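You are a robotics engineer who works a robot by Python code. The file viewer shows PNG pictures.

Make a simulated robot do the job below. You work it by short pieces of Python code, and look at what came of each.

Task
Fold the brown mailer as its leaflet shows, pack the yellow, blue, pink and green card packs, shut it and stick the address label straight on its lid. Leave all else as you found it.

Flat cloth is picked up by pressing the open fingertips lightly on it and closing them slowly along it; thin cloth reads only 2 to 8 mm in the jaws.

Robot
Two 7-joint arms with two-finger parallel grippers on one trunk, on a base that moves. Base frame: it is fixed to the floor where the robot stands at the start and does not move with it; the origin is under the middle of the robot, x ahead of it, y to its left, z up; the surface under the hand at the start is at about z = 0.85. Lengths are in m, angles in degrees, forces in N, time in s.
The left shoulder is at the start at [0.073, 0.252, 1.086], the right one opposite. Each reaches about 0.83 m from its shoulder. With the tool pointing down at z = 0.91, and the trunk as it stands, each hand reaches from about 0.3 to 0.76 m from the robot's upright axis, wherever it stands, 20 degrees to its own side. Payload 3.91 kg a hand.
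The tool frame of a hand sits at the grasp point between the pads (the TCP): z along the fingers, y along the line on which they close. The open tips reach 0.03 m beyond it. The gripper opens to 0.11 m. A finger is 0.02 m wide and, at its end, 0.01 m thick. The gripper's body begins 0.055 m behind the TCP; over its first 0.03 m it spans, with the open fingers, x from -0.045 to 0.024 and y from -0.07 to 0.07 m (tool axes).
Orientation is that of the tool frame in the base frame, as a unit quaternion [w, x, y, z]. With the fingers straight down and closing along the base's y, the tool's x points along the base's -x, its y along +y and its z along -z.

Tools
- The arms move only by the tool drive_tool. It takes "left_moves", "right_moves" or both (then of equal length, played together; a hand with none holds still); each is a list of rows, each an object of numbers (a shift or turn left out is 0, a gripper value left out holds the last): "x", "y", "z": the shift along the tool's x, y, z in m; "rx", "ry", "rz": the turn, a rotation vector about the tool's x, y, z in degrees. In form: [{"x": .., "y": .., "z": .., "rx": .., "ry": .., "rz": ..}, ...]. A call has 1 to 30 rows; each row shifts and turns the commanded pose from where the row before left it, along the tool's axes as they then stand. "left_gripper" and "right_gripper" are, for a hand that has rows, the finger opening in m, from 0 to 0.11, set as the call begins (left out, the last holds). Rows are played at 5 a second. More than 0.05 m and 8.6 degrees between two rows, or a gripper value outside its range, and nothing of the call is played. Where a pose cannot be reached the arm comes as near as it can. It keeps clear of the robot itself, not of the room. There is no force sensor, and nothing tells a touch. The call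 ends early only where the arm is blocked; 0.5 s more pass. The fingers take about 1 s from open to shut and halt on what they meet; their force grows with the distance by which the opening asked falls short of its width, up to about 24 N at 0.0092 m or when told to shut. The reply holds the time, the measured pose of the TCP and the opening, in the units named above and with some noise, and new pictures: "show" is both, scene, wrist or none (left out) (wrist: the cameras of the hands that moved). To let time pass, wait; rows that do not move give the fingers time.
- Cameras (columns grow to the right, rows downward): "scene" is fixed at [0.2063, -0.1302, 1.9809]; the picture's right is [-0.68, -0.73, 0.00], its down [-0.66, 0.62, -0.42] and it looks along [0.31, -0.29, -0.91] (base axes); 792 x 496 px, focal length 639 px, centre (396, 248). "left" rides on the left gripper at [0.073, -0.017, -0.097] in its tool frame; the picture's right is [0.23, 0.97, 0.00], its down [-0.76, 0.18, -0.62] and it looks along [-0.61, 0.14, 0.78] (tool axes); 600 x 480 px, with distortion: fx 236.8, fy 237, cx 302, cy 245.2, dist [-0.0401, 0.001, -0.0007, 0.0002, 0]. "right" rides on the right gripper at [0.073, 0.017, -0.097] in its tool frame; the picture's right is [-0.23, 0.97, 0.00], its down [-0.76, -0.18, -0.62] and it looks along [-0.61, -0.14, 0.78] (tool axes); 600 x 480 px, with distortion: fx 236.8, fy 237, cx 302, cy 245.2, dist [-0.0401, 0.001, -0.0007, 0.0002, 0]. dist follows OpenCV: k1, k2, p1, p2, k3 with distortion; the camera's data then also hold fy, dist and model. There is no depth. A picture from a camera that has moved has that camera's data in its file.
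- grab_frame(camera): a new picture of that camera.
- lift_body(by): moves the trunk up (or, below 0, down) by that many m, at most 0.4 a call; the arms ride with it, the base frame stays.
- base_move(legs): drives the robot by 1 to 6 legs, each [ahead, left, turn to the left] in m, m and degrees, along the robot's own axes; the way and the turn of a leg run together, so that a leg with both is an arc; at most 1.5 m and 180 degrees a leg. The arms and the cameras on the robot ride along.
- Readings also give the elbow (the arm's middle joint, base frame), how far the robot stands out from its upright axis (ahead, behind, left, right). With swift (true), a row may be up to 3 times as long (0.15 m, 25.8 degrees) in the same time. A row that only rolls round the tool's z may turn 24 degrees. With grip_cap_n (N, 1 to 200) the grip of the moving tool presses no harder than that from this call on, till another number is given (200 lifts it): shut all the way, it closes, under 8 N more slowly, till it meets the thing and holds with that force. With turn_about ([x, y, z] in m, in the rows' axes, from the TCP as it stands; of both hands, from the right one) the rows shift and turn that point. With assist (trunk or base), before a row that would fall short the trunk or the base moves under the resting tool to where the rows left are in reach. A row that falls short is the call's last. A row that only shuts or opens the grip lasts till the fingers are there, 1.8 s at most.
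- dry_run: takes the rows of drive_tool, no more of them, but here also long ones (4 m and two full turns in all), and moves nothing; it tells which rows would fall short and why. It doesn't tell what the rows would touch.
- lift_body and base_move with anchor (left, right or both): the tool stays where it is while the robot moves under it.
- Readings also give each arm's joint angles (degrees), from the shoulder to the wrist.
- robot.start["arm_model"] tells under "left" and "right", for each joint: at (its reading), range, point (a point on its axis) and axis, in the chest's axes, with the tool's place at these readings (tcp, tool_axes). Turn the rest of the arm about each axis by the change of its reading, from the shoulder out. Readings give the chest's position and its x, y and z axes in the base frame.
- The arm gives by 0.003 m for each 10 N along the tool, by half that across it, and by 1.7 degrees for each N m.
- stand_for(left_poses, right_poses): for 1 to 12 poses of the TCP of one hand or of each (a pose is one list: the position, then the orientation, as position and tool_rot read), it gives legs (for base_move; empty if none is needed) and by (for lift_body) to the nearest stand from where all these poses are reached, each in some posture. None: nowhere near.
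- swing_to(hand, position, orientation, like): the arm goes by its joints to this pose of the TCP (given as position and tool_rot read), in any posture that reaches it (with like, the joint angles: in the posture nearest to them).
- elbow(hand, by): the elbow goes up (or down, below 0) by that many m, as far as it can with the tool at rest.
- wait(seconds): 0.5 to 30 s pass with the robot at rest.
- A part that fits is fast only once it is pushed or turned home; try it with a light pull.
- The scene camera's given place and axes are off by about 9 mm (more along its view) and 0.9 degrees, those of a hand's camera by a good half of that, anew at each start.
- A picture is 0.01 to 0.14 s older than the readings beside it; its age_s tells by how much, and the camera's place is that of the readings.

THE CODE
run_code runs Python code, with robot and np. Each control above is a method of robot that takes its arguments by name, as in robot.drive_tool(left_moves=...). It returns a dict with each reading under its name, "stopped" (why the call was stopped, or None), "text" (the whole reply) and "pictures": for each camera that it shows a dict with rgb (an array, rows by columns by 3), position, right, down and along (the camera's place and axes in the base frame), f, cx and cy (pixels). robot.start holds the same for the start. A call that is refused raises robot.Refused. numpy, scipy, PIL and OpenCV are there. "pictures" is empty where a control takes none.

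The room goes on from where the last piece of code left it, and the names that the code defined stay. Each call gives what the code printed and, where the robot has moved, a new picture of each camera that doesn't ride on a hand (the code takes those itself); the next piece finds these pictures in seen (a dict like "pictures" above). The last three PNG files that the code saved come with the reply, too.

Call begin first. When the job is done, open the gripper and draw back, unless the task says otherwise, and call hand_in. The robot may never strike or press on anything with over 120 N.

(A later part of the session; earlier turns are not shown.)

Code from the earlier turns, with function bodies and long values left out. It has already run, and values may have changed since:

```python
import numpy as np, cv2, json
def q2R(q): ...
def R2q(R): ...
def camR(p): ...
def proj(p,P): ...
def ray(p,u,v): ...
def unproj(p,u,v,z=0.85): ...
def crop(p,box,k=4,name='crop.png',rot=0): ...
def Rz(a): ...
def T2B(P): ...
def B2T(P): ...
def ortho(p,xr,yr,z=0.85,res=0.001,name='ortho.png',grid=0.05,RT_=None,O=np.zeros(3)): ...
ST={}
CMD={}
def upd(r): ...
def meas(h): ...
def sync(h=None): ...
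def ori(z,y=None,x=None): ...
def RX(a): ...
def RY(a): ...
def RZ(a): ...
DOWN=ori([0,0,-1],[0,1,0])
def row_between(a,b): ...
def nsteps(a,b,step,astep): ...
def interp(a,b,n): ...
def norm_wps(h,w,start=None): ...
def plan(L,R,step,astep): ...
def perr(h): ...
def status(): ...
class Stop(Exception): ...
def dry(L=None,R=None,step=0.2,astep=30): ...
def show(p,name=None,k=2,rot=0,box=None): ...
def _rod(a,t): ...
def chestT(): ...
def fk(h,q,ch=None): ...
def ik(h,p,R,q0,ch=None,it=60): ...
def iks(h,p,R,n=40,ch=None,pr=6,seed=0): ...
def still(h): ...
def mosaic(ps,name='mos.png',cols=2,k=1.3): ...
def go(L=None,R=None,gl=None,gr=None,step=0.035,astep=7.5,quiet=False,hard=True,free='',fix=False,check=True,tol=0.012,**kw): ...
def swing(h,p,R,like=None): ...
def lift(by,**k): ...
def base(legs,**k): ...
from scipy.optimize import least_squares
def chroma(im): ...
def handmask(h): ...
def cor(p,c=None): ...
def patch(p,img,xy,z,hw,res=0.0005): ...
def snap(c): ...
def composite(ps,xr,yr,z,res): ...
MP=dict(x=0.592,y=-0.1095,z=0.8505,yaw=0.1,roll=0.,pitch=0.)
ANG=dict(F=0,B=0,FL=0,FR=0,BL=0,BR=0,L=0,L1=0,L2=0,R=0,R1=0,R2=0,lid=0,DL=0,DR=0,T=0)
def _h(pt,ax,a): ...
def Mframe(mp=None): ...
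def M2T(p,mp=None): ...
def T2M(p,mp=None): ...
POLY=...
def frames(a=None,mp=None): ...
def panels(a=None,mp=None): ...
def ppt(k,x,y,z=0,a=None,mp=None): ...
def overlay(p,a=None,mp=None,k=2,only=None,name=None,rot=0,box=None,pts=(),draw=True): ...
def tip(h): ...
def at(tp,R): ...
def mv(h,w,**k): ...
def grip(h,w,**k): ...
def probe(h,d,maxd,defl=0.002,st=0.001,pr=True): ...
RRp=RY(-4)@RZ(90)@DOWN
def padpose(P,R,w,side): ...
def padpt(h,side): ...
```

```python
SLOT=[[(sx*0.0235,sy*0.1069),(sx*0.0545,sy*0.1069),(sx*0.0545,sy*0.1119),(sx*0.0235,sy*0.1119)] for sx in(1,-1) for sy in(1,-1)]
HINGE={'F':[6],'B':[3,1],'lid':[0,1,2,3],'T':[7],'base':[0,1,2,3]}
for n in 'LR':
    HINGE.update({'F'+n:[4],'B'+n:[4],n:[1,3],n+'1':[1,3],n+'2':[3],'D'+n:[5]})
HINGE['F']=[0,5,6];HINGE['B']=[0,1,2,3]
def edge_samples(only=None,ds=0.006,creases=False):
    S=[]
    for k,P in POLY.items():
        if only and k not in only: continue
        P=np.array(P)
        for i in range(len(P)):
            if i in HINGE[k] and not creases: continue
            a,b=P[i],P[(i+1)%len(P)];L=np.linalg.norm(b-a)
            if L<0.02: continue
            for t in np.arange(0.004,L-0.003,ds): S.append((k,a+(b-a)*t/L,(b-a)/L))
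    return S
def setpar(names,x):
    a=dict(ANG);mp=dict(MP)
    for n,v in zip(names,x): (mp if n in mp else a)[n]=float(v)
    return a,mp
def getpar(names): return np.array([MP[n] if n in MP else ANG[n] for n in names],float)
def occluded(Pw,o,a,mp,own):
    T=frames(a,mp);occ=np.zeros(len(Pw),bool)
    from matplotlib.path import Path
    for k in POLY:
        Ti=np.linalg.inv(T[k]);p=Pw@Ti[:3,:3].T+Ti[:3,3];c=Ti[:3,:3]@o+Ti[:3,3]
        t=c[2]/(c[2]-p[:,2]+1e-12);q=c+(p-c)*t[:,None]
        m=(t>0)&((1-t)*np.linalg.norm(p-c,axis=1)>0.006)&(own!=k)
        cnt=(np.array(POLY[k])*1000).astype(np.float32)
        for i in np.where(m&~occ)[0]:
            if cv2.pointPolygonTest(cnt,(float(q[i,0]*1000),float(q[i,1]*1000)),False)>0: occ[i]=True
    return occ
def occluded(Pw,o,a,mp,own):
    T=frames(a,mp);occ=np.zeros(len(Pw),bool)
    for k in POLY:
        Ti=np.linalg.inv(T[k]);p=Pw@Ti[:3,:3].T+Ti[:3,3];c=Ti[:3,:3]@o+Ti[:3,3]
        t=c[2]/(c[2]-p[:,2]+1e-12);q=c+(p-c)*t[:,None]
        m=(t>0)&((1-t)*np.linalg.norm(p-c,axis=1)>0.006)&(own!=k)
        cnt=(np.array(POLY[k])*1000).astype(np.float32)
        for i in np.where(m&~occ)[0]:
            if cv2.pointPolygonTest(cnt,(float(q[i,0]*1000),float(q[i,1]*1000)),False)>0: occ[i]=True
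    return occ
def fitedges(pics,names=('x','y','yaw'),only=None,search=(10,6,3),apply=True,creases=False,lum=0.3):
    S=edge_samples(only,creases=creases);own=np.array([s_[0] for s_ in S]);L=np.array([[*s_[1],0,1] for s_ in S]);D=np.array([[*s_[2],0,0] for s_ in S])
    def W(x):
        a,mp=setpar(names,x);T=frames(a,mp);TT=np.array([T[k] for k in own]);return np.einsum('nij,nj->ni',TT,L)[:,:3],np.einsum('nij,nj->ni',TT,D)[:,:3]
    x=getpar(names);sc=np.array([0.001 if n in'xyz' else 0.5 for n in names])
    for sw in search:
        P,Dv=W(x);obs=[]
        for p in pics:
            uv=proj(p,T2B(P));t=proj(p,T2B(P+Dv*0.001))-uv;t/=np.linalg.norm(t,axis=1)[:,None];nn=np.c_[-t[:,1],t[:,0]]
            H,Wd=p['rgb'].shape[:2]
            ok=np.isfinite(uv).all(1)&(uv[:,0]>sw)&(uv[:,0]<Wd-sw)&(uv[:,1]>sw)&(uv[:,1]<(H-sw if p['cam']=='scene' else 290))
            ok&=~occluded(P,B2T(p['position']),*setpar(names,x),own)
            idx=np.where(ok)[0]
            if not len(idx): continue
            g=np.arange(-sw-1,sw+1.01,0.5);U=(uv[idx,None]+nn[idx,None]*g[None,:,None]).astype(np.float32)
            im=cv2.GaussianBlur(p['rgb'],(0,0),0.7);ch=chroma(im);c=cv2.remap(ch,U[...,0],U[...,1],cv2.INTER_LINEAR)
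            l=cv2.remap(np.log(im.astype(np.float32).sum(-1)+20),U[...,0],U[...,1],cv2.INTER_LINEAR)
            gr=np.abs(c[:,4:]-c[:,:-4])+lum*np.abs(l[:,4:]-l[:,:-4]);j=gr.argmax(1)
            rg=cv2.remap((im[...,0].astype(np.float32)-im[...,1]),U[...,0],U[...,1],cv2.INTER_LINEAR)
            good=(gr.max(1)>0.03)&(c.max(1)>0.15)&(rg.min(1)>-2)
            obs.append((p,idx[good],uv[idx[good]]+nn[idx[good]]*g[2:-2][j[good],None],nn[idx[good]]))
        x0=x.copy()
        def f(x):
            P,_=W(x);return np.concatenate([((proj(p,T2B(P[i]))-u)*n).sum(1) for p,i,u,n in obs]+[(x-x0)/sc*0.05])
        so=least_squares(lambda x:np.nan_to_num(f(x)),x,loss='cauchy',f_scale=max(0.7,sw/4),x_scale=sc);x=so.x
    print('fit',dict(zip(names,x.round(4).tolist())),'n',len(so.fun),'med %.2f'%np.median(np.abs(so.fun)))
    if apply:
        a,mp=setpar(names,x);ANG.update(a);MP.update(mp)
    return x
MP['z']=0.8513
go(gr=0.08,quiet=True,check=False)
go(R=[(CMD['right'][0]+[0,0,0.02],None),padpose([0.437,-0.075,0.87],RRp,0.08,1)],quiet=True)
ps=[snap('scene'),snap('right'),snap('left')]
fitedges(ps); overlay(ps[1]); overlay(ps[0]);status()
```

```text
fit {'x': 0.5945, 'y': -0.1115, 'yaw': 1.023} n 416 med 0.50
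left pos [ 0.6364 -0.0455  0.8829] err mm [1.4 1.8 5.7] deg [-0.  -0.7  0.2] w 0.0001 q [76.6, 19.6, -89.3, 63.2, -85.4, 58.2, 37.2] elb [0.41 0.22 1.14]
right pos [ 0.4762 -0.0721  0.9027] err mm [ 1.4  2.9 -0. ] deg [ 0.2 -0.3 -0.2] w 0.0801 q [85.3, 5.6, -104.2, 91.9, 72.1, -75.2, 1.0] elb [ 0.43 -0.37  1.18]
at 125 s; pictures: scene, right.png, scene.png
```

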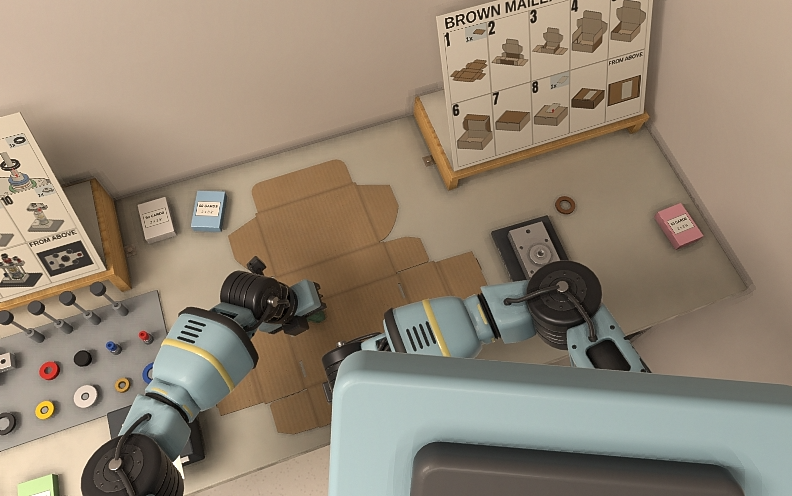

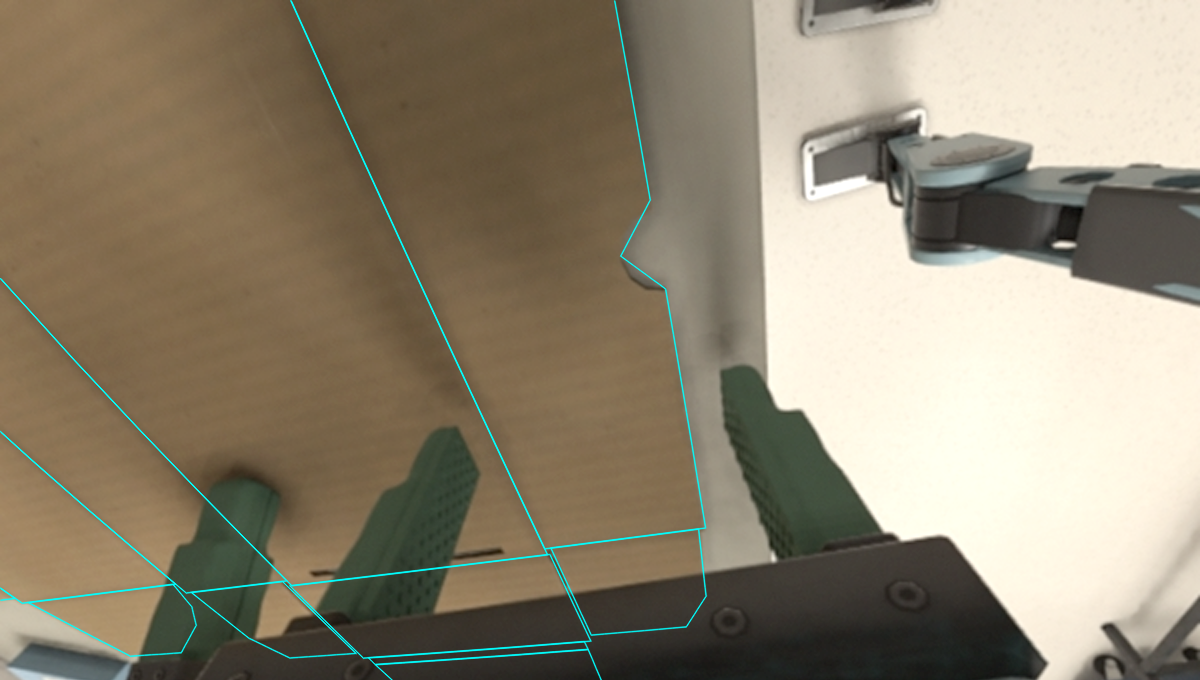

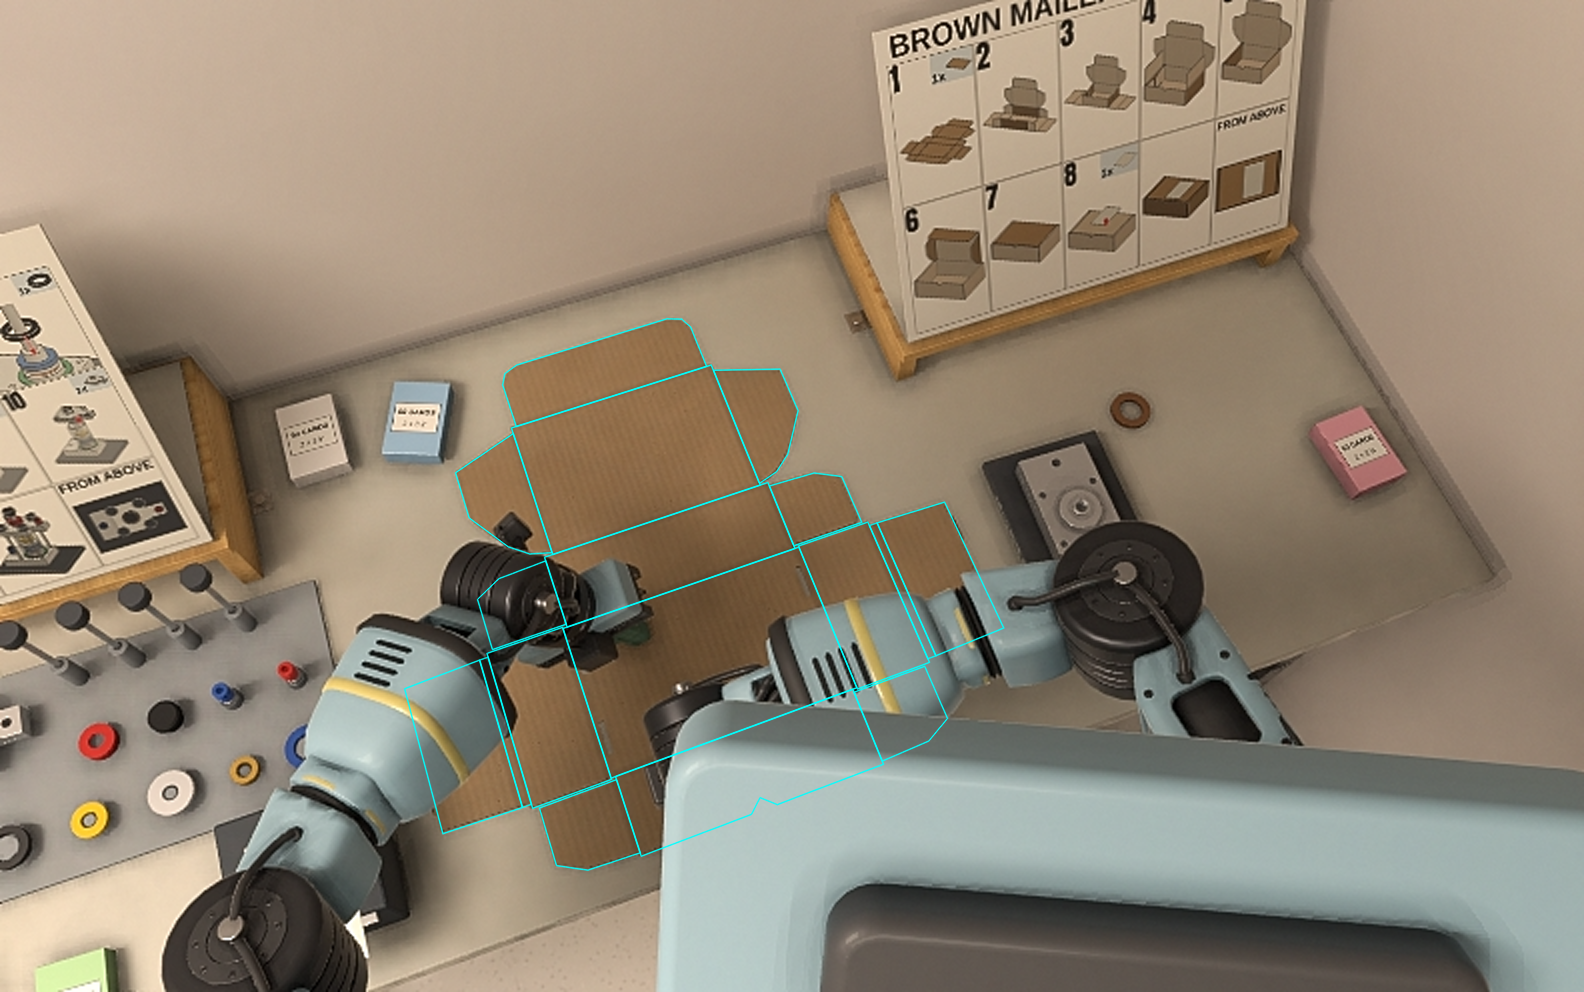

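```python
go(R=padpose([0.442,-0.07,0.856],RRp,0.08,1),free='r',fix=True,quiet=True)
go(R=padpose([0.442,-0.07,0.8500],RRp,0.08,1),quiet=True,step=0.003)
print(padpt('right',1),perr('right')[0])
go(gr=0.0,grip_cap_n=3,check=False,quiet=True)
print(padpt('right',1),padpt('right',-1),ST['right_width'],perr('right')[0],ST['time'])
for i in range(2):
    upd(robot.wait(seconds=0.5)); print(padpt('right',1),ST['right_width'],perr('right')[0])
ps=[snap('scene'),snap('right'),snap('left')]
fitedges(ps); overlay(ps[1],pts=[padpt('right',1),padpt('right',-1)]);
```

```text
[ 0.44275631 -0.07126248  0.85033599] [ 0.00043461 -0.00111521  0.00058282]
[ 0.4477465  -0.07126284  0.85080755] [ 0.51009536 -0.0709026   0.85513655] 0.0625 [-0.00296681 -0.00109713  0.00018282] 131.9
[ 0.4477465  -0.07126284  0.85080755] 0.0625 [-0.00296681 -0.00109713  0.00018282]
[ 0.4477465  -0.07126284  0.85080755] 0.0625 [-0.00296681 -0.00109713  0.00018282]
fit {'x': 0.5945, 'y': -0.1116, 'yaw': 1.0242} n 399 med 0.50
at 134 s; pictures: scene, right.png
```

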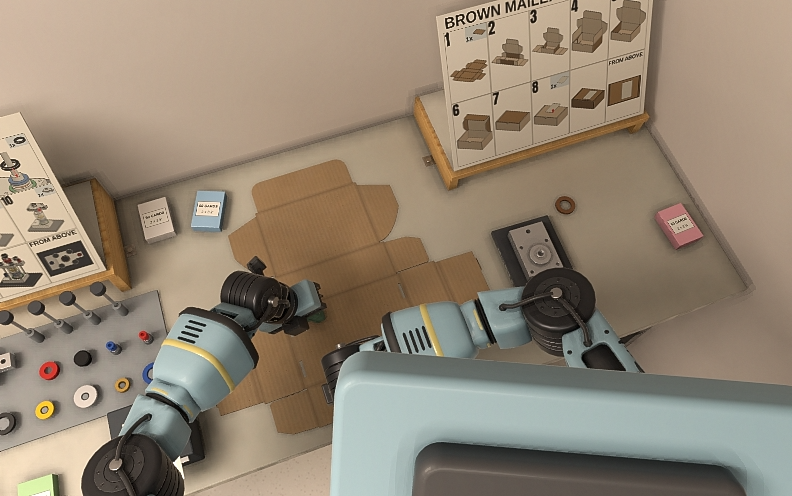

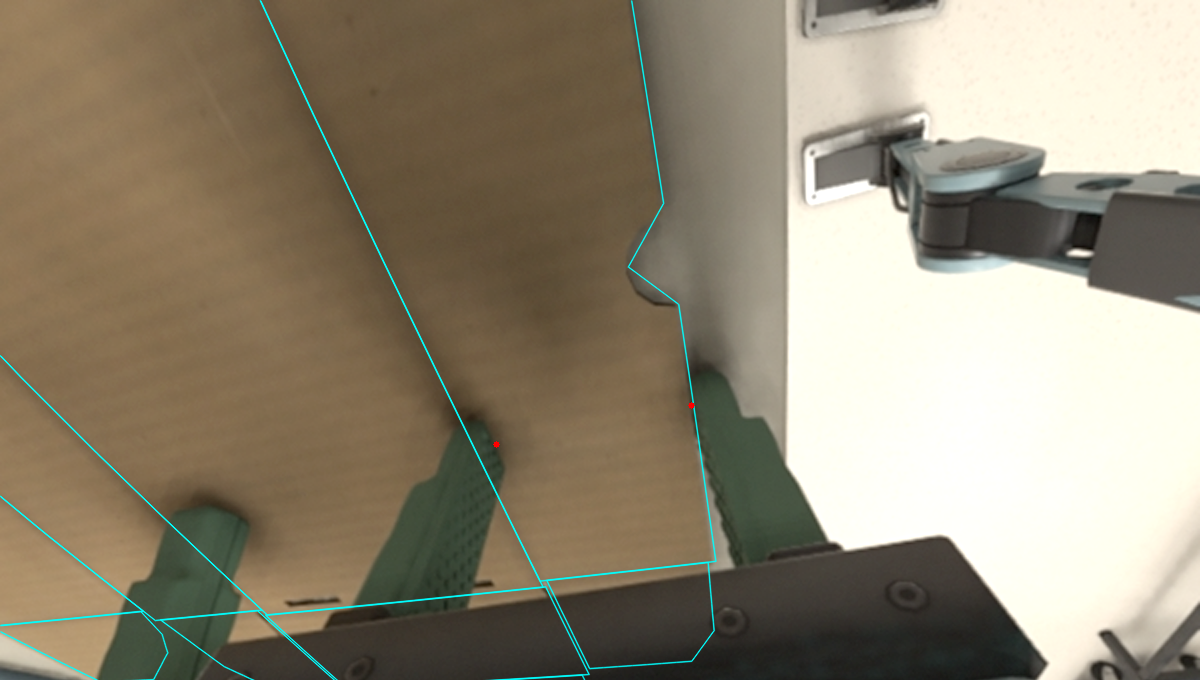

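```python
p0=CMD['right'][0].copy()
go(R=(p0+[0.001,0,0.012],None),step=0.003,check=False,quiet=True)
print(padpt('right',1),ST['right_width'],perr('right')[0])
ps=[snap('scene'),snap('right'),snap('left')]
ANG['F']=9
fitedges(ps,('x','y','yaw','F')); overlay(ps[1],pts=[padpt('right',1),padpt('right',-1)]);
```

```text
[ 0.46032957 -0.0717014   0.86220626] 0.0434 [-0.00117421 -0.00171466 -0.00091718]
fit {'x': 0.5942, 'y': -0.1117, 'yaw': 1.0532, 'F': 0.396} n 400 med 0.51
at 140 s; pictures: scene, right.png
```

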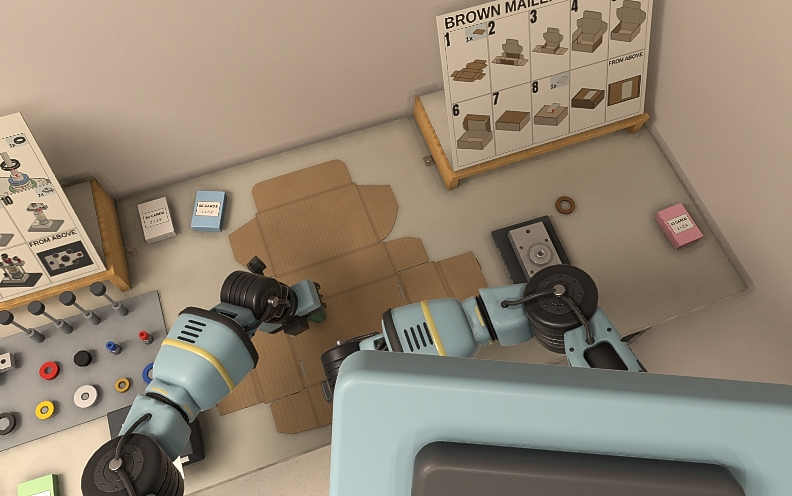

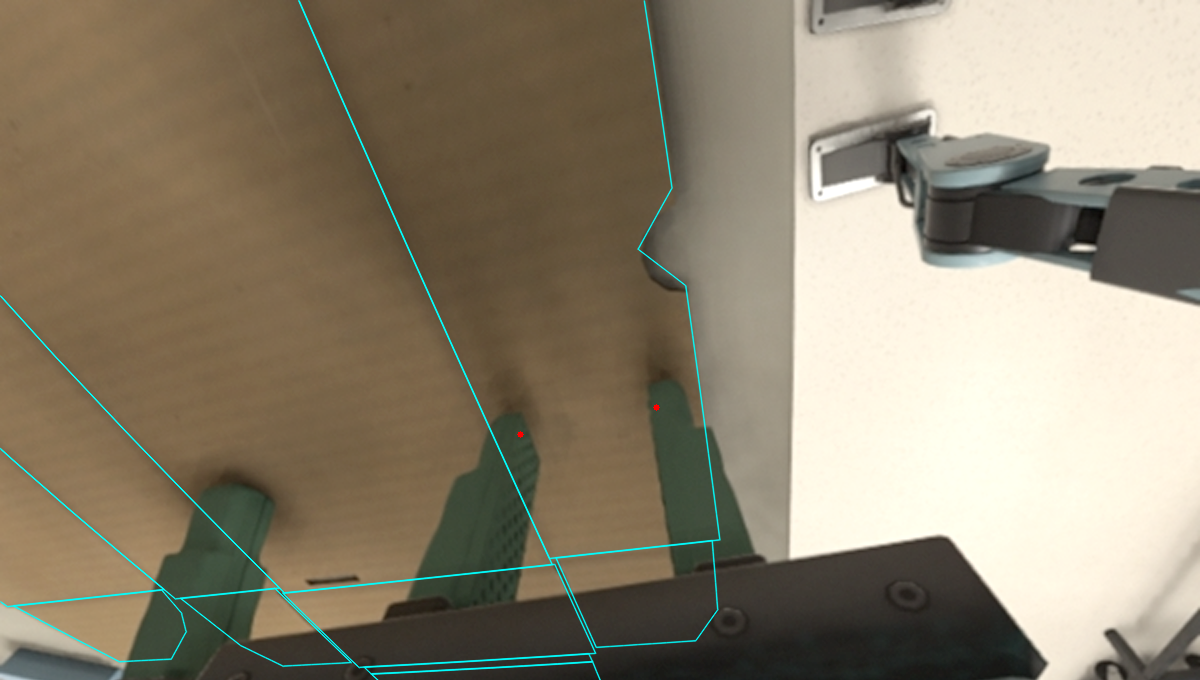

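```python
go(gr=0.106,quiet=True,check=False)
RRp=RY(-1.5)@RZ(91)@DOWN
go(R=padpose([0.443,-0.07,0.857],RRp,0.106,1),free='r',fix=True,quiet=True)
go(R=padpose([0.443,-0.07,0.8495],RRp,0.106,1),quiet=True,step=0.003)
print(padpt('right',1),padpt('right',-1),perr('right'))
go(gr=0.0,grip_cap_n=3,check=False,quiet=True)
print(padpt('right',1),padpt('right',-1),ST['right_width'],perr('right')[0],ST['time'])
ims=[snap('right')]
for i in range(4):
    go(R=(CMD['right'][0]+[0.0003,0,0.0012],None),check=False,quiet=True)
    print(padpt('right',1),ST['right_width'],perr('right')[0],ST['time']); ims.append(snap('right'))
mosaic([p['rgb'][100:300,200:450] for p in ims],cols=3,k=2)
```

```text
[ 0.44360786 -0.07017502  0.85045765] [ 0.54946429 -0.06879306  0.85316263] (array([ 0.00057951, -0.00027347,  0.00092311]), array([-0.25225901,  0.03227819, -0.25889799]))
[ 0.44870732 -0.07084689  0.85027363] [ 0.5396621  -0.06885914  0.85234195] 0.091 [-0.00168434 -0.00084355  0.00042311] 149.8
[ 0.44806952 -0.07040266  0.85237438] 0.0909 [-0.00267515 -0.00027541  0.00132311] 150.8
[ 0.44981635 -0.0707275   0.85227023] 0.0913 [-1.02539411e-03 -7.20881810e-04  2.31132948e-05] 151.8
[ 0.44925694 -0.06969416  0.85322679] 0.0907 [-0.00221957  0.00030403 -0.00017689] 152.7
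[ 0.449153   -0.06967578  0.853372  ] 0.0911 [-0.00238754  0.00025335 -0.00127689] 153.5
at 154 s; pictures: scene, mos.png
```

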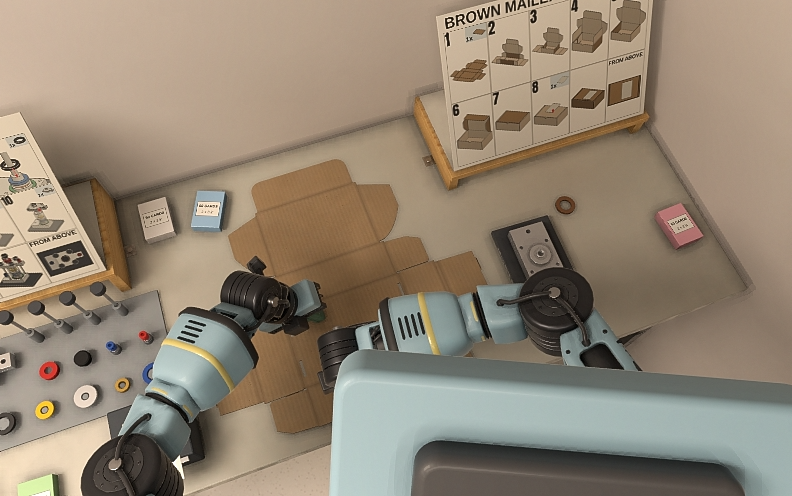

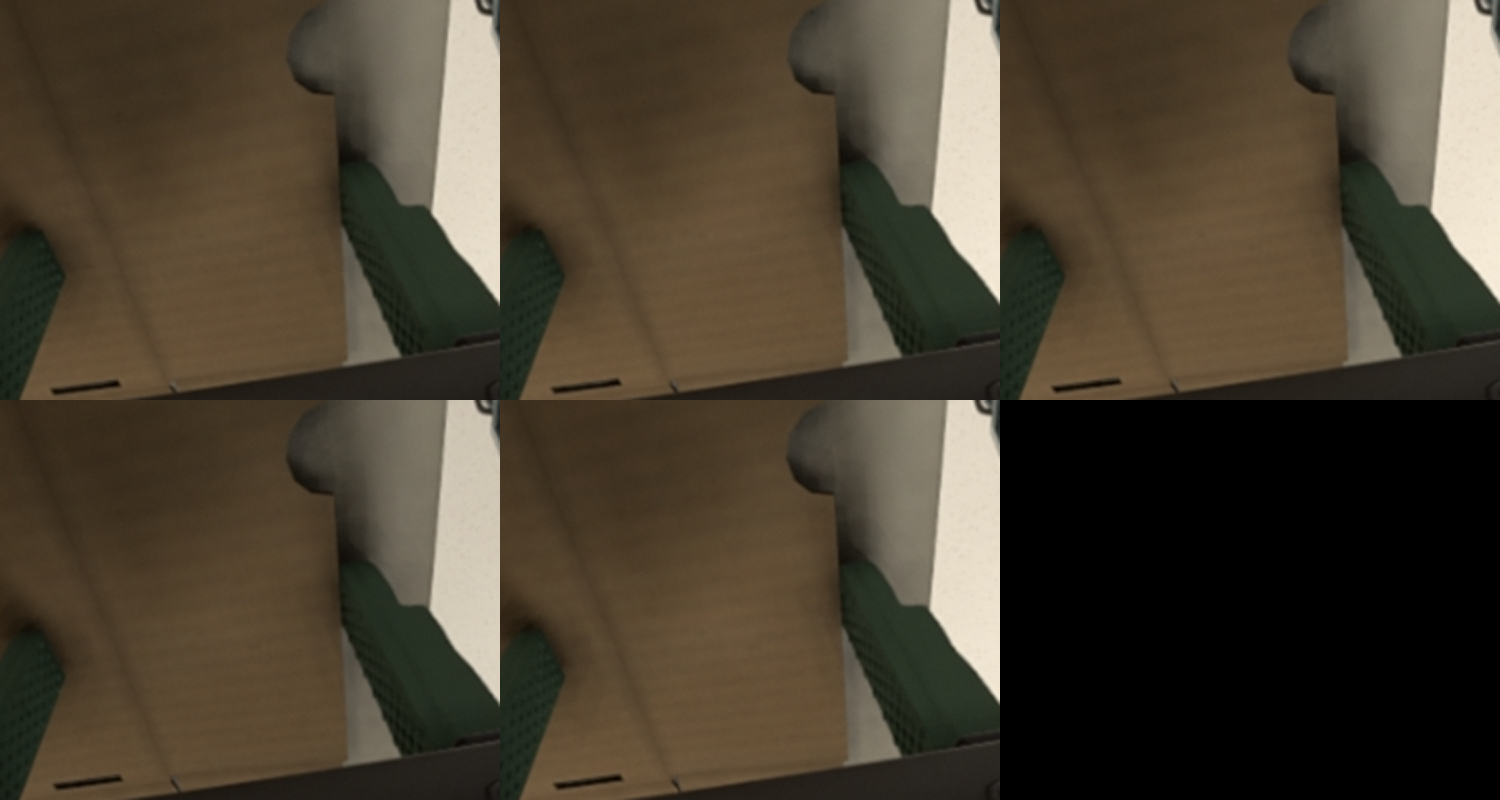

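```python
ims=[]
for i in range(6):
    go(R=(CMD['right'][0]+[0.0004,0,0.002],None),check=False,quiet=True)
    print(padpt('right',1),ST['right_width'],perr('right')[0],ST['time']); ims.append(snap('right'))
    if ST['right_width']<0.085: break
ps=[snap('scene'),ims[-1],snap('left')]
ANG['F']=9
fitedges(ps,('x','y','yaw','F')); overlay(ps[1],pts=[padpt('right',1),padpt('right',-1)]);
```

```text
[ 0.44891301 -0.07233851  0.85587274] 0.091 [-0.00308033 -0.00228521 -0.00077689] 156.6
[ 0.44928687 -0.06955634  0.85794537] 0.0912 [-0.00295415  0.00046673 -0.00077689] 157.6
[ 0.44830256 -0.06982612  0.85991807] 0.0914 [-0.00425769  0.00028337 -0.00077689] 158.6
[ 0.45021206 -0.07020655  0.86017161] 0.0911 [-0.00293132 -0.0001521  -0.00247689] 159.7
[ 0.44933854 -0.06971976  0.86317161] 0.0911 [-0.00420483  0.0003347  -0.00147689] 160.9
[ 0.44958393 -0.07112189  0.86607047] 0.0912 [-0.00430946 -0.00106629 -0.00057689] 161.8
fit {'x': 0.5957, 'y': -0.1116, 'yaw': 0.9586, 'F': 10.1212} n 412 med 0.74
at 163 s; pictures: scene, right.png
```

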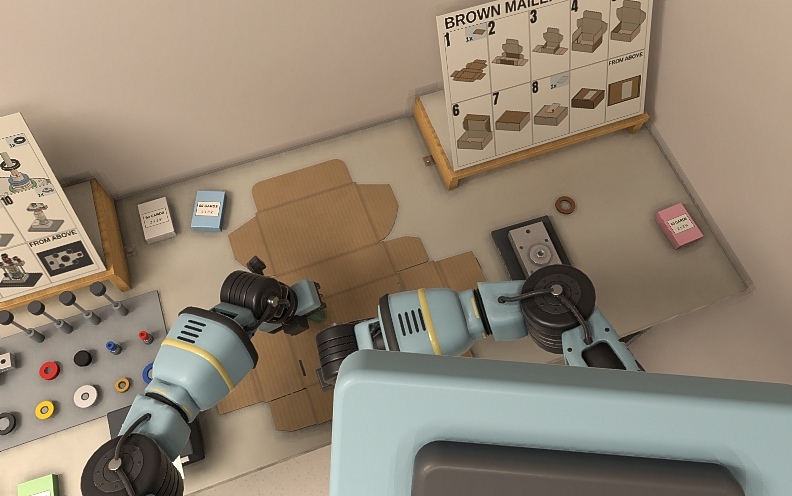

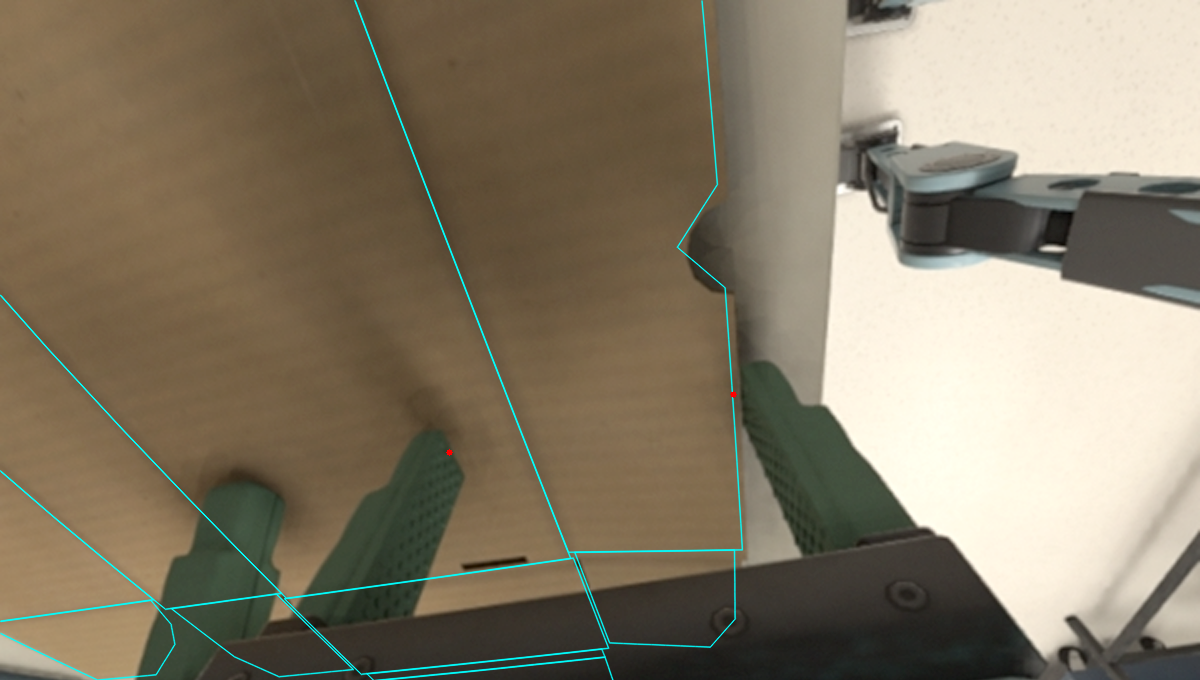

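```python
x=fitedges(ps,('x','y','yaw','F','pitch','z','B'),apply=False)
a,mp=setpar(('x','y','yaw','F','pitch','z','B'),x)
overlay(ps[2],a,mp); overlay(ps[0],a,mp,k=4,box=(180,140,520,450)); status()
```

```text
fit {'x': 0.5955, 'y': -0.1118, 'yaw': 1.1387, 'F': 8.8731, 'pitch': 0.7878, 'z': 0.8534, 'B': 0.6177} n 412 med 0.49
left pos [ 0.6376 -0.0455  0.8825] err mm [2.6 1.8 5.3] deg [-0.1 -1.   0.1] w 0.0001 q [76.8, 19.7, -89.2, 63.4, -85.6, 58.1, 37.3] elb [0.41 0.22 1.14]
right pos [ 0.4945 -0.0701  0.8971] err mm [-4.3 -1.1 -0.6] deg [0.1 0.2 0.3] w 0.0912 q [84.5, 4.2, -103.0, 84.3, 76.4, -74.8, -7.5] elb [ 0.43 -0.36  1.17]
at 163 s; pictures: left.png, scene.png
```

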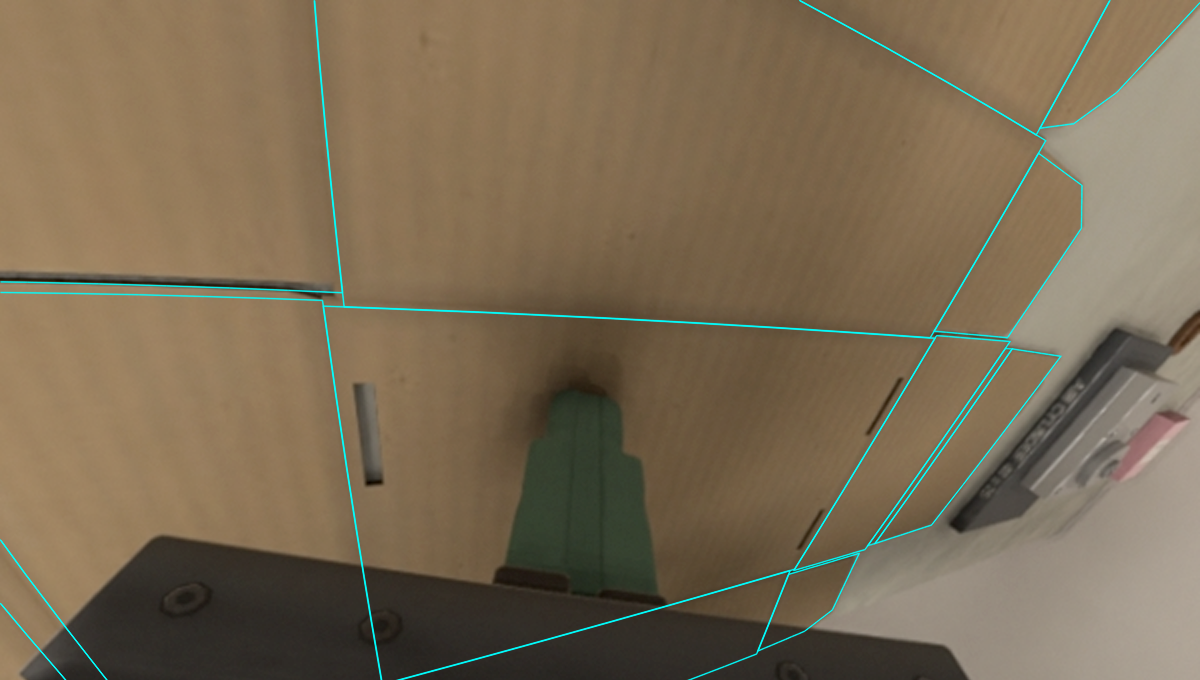

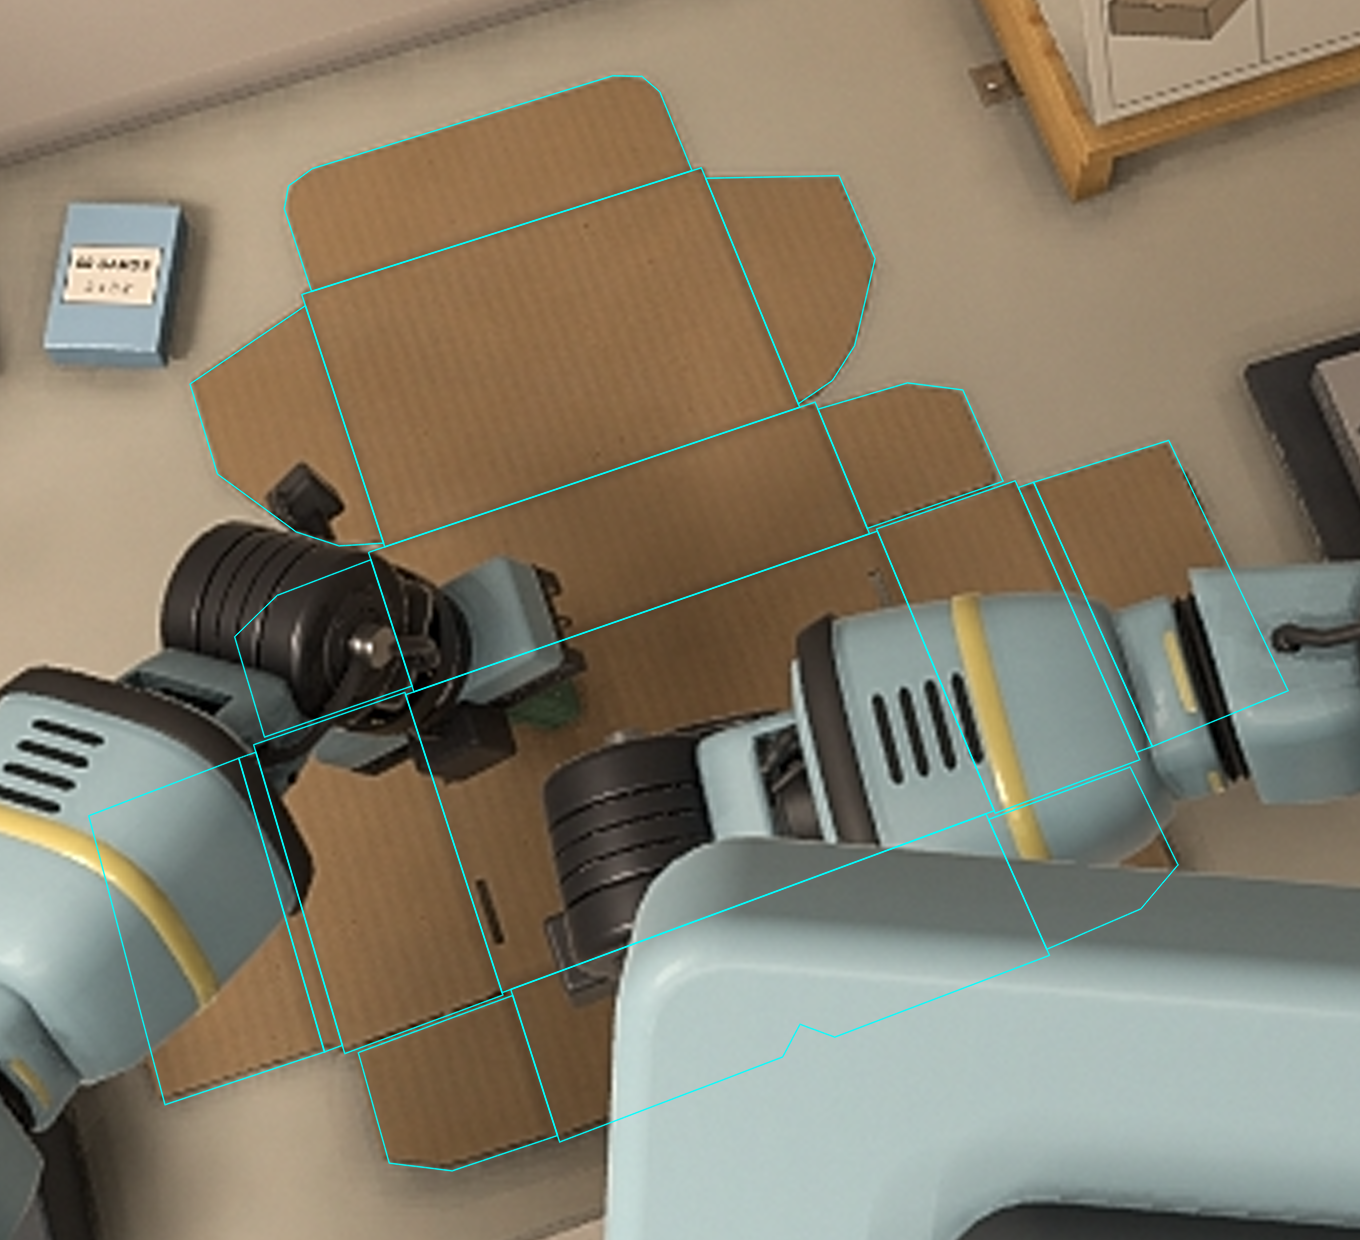

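```python
def cmdpad(h,side,w=None):
    p,R=CMD[h];return p+R[:,2]*0.03+side*R[:,1]*(w or ST[h+'_width'])/2
w=ST['right_width'];P0=cmdpad('right',1);C=np.array([0.5215,P0[1],0.855])
ph0=np.arcsin((P0[2]-C[2])/0.073);print(P0,np.degrees(ph0))
def arcpt(ph): return P0+0.073*np.array([np.cos(ph0)-np.cos(ph),0,np.sin(ph)-np.sin(ph0)])
for a0,a1 in((12,22),(24,34)):
    go(R=[padpose(arcpt(np.radians(a))-[0.001,0,0],RRp,w,1) for a in range(a0,a1+1,2)],quiet=True)
    print(padpt('right',1),ST['right_width'],perr('right')[0],ST['time'])
ps=[snap('scene'),snap('right'),snap('left')]
ANG['F']=33
fitedges(ps,('x','y','yaw','F')); overlay(ps[1],pts=[padpt('right',1),padpt('right',-1)]);
```

```text
[ 0.45399634 -0.06987085  0.86649368] 9.058780787638606
[ 0.45504761 -0.07040991  0.88264115] 0.0916 [-1.99858650e-03 -3.82261299e-04  7.05118901e-05] 166.7
[ 0.46036488 -0.07062963  0.89566558] 0.0917 [-0.00371072 -0.00058176 -0.00050429] 168.7
fit {'x': 0.5967, 'y': -0.1109, 'yaw': 0.8726, 'F': 31.3044} n 423 med 0.55
at 170 s; pictures: scene, right.png
```

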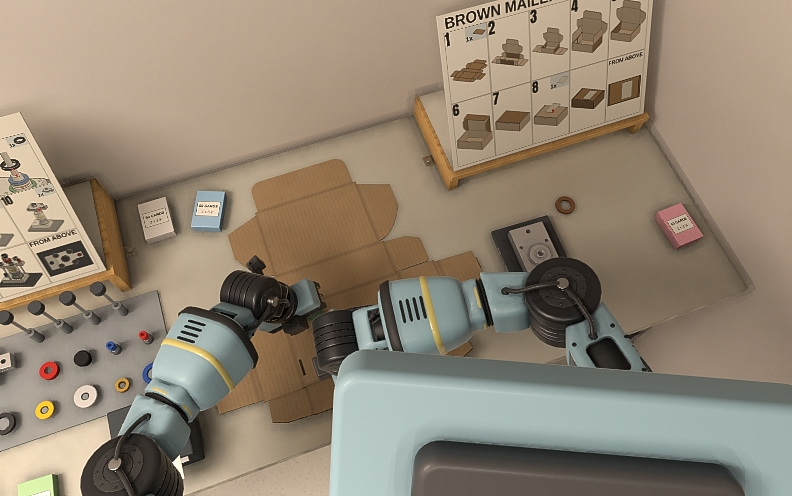

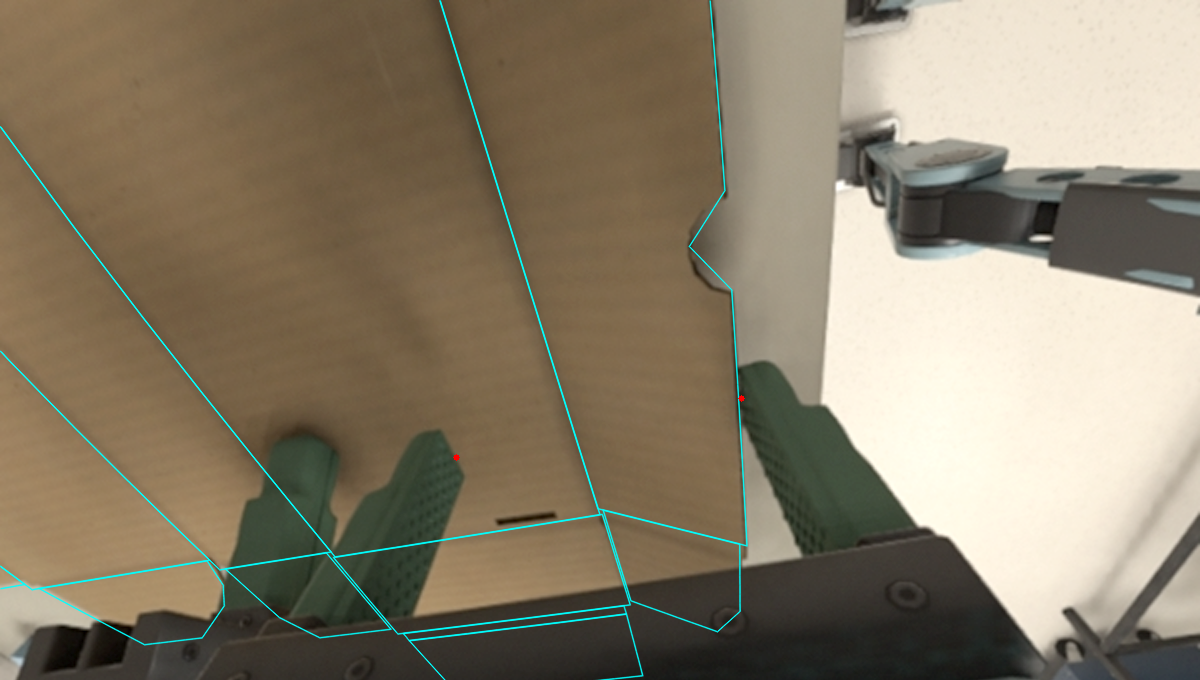

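```python
wp=[]
for a in range(36,57,2):
    t=1.5+(a-34)*1.1
    wp.append(padpose(arcpt(np.radians(a))-[0.001,0,0],RY(-t)@RZ(91)@DOWN,w,1))
go(R=wp,quiet=True)
print(padpt('right',1),ST['right_width'],perr('right')[0])
Pn=cmdpad('right',1,w)
go(R=padpose([0.503,Pn[1],0.905],CMD['right'][1],w,1),step=0.004)
ps=[snap('scene'),snap('right'),snap('left')]
ANG['F']=68
fitedges(ps,('x','y','yaw','F')); overlay(ps[1],pts=[padpt('right',1),padpt('right',-1)]);
```

```text
[ 0.49927477 -0.06927062  0.92399792] 0.0557 [-0.00096438  0.00032565  0.0007761 ]
left pos [ 0.6378 -0.0468  0.883 ] err mm [2.8 0.5 5.8] deg [ 0.1 -0.9  0.1] w 0.0001 q [76.6, 19.6, -89.3, 63.2, -85.5, 58.1, 37.2] elb [0.41 0.22 1.14]
right pos [ 0.5322 -0.0681  0.9521] err mm [1.1 1.  0.3] deg [ 0.  -0.3  0.2] w 0.0264 q [92.7, 4.5, -107.5, 96.1, 56.0, -76.1, 9.7] elb [ 0.44 -0.36  1.22]
fit {'x': 0.5959, 'y': -0.1113, 'yaw': 0.9683, 'F': 73.844} n 467 med 0.53
at 178 s; pictures: scene, right.png
```

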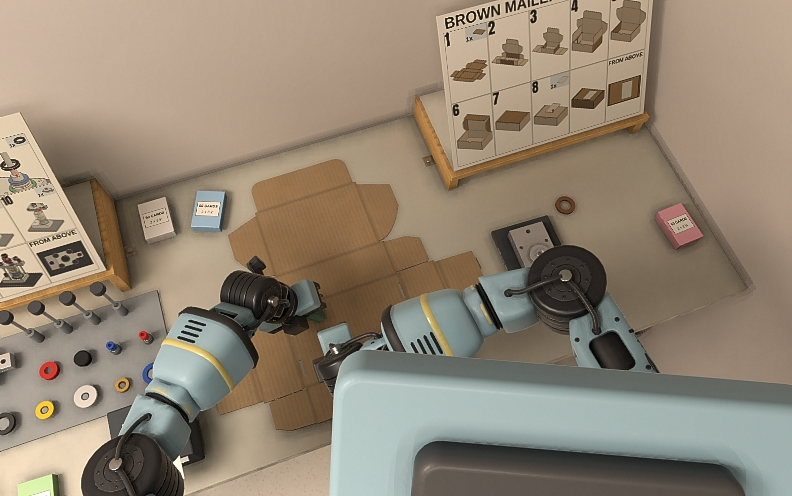

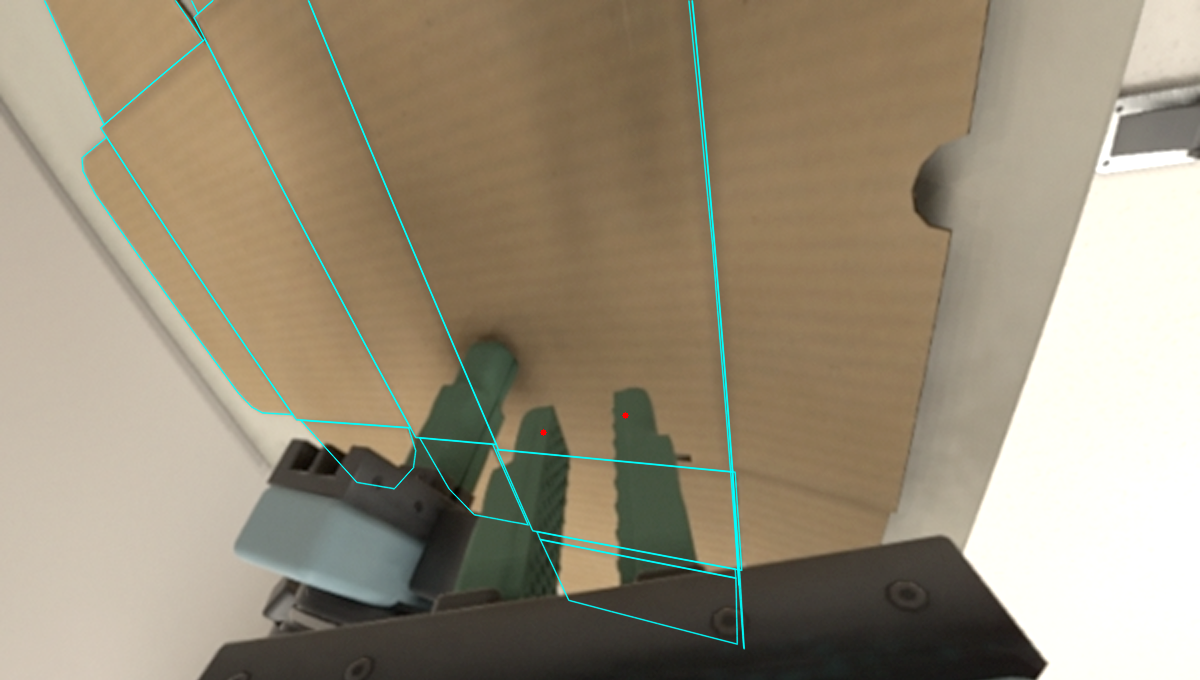

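```python
ANG['F']=12
fitedges(ps,('x','y','yaw','F'),search=(20,10,5,3)); overlay(ps[1]);
```

```text
fit {'x': 0.5961, 'y': -0.1112, 'yaw': 0.9543, 'F': 15.0064} n 499 med 0.52
at 178 s; pictures: right.png
```

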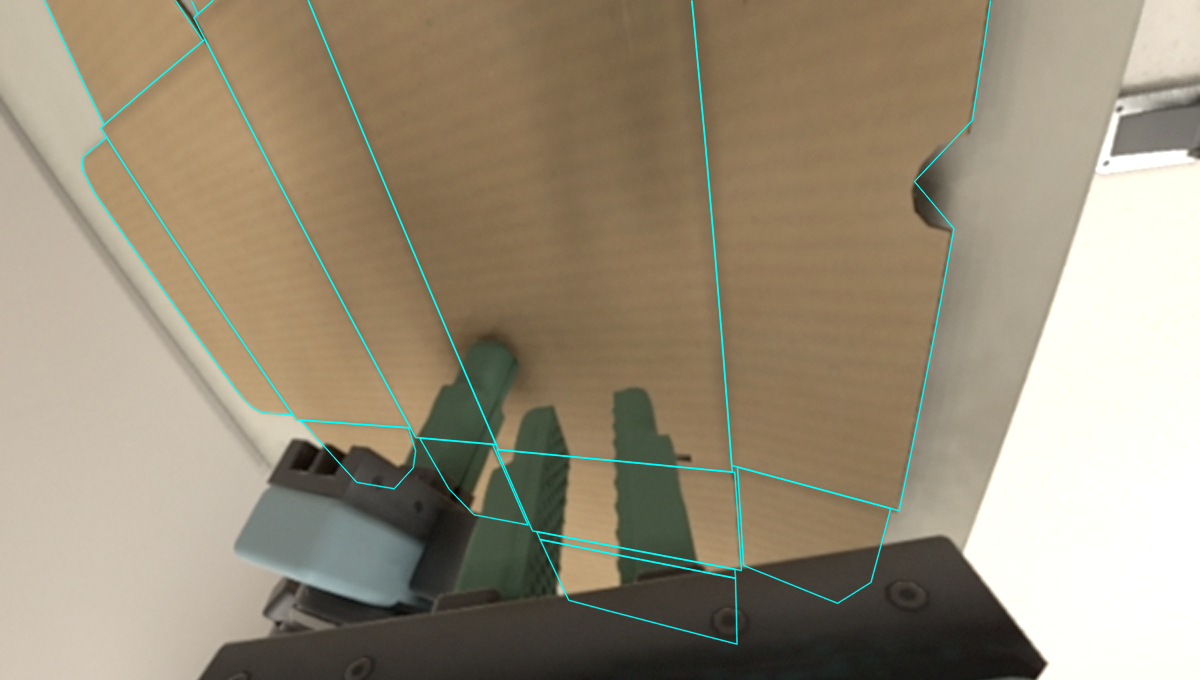

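```python
def look(names=('x','y','yaw'),cams=('scene','right','left'),showc='right',**k):
    ps={c:snap(c) for c in cams}
    if names: fitedges(list(ps.values()),names,**k)
    for c in ([showc] if isinstance(showc,str) else showc):
        if c=='scene': overlay(ps[c],k=3,box=(150,80,560,460))
        else: overlay(ps[c])
    return ps
Rf=RZ(91)@RX(40)@DOWN
print(Rf.round(2))
w=0.04
ym=T2M([0.5,-0.082,0.85])[1]
go(R=[padpose([0.45,-0.082,0.93],Rf,w,1),padpose([0.43,-0.082,0.875],Rf,w,1)],gr=w,grip_cap_n=200,free='r',fix=True)
go(R=[padpose([0.437,-0.082,0.861],Rf,w,1),padpose([0.458,-0.082,0.861],Rf,w,1)],step=0.008)
ps=look(('x','y','yaw','F'))
```

```text
[[ 0.02 -0.77 -0.64]
 [-1.   -0.01 -0.01]
 [ 0.    0.64 -0.77]]
left pos [ 0.6376 -0.0468  0.8829] err mm [2.6 0.5 5.7] deg [ 0.2 -0.9 -0. ] w 0.0001 q [76.5, 19.5, -89.3, 62.9, -85.4, 58.1, 37.0] elb [0.41 0.22 1.14]
right pos [ 0.4659 -0.0819  0.8909] err mm [ 1.3 -0.5  5.8] deg [-0.1 -0.4 -0.1] w 0.0366 q [75.5, -3.6, -94.7, 51.4, 106.8, -96.9, -35.3] elb [ 0.41 -0.31  1.13]
DRY: right hand would fall short: row 2, 3, 4, 5 (row 2: the arm would meet the other arm; short by 0.008 m and 0.0 degrees; the last pose is in reach with the trunk moved by -0.05 m; with assist the robot looks for a place from which the rows are in reach) of 5
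Traceback (most recent call last):
  File "code33", line 14, in <module>
    go(R=[padpose([0.437,-0.082,0.861],Rf,w,1),padpose([0.458,-0.082,0.861],Rf,w,1)],step=0.008)
    ~~^^^^^^^^^^^^^^^^^^^^^^^^^^^^^^^^^^^^^^^^^^^^^^^^^^^^^^^^^^^^^^^^^^^^^^^^^^^^^^^^^^^^^^^^^^
  File "code10", line 16, in go
    print('DRY:',t,'of',len(idx)-1); raise Stop('dry run')
                                     ^^^^^^^^^^^^^^^^^^^^^
Stop: dry run
at 181 s; pictures: scene
```

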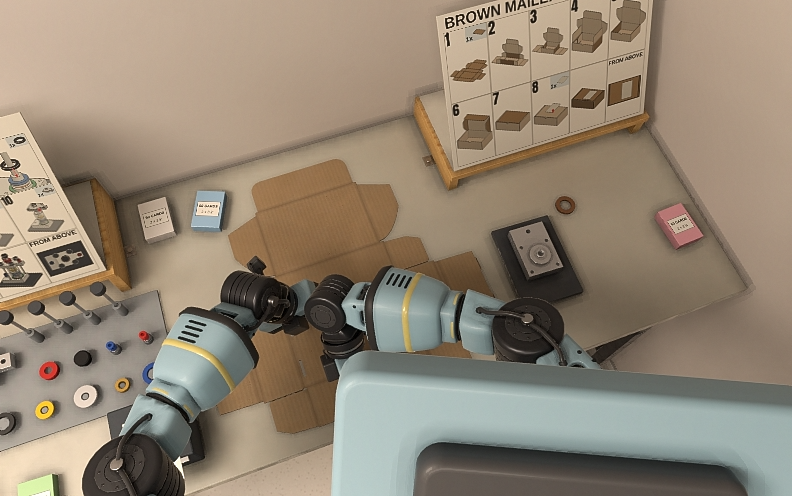

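```python
go(R=(CMD['right'][0]+[-0.02,0,0.05],None),quiet=True)
Rf=RZ(91)@RX(-40)@DOWN
print(Rf.round(2))
go(R=[padpose([0.43,-0.082,0.92],Rf,w,1),padpose([0.43,-0.082,0.878],Rf,w,1)],free='r',fix=True)
ps=look(('x','y','yaw','F'))
```

```text
[[ 0.02 -0.77  0.64]
 [-1.   -0.01  0.01]
 [ 0.   -0.64 -0.77]]
left pos [ 0.636  -0.0477  0.8827] err mm [ 1.  -0.4  5.5] deg [ 0.  -0.7  0. ] w 0.0001 q [76.8, 19.7, -89.2, 63.5, -85.5, 58.2, 37.4] elb [0.41 0.22 1.14]
right pos [ 0.4274 -0.0803  0.9125] err mm [ 1.4  1.8 -1.3] deg [-0.1  0.2  0.2] w 0.0397 q [89.8, -1.6, -121.1, 114.4, 35.3, -90.0, 38.9] elb [ 0.43 -0.33  1.19]
fit {'x': 0.5936, 'y': -0.1114, 'yaw': 0.7206, 'F': 7.9831} n 542 med 0.46
at 186 s; pictures: scene, right.png
```

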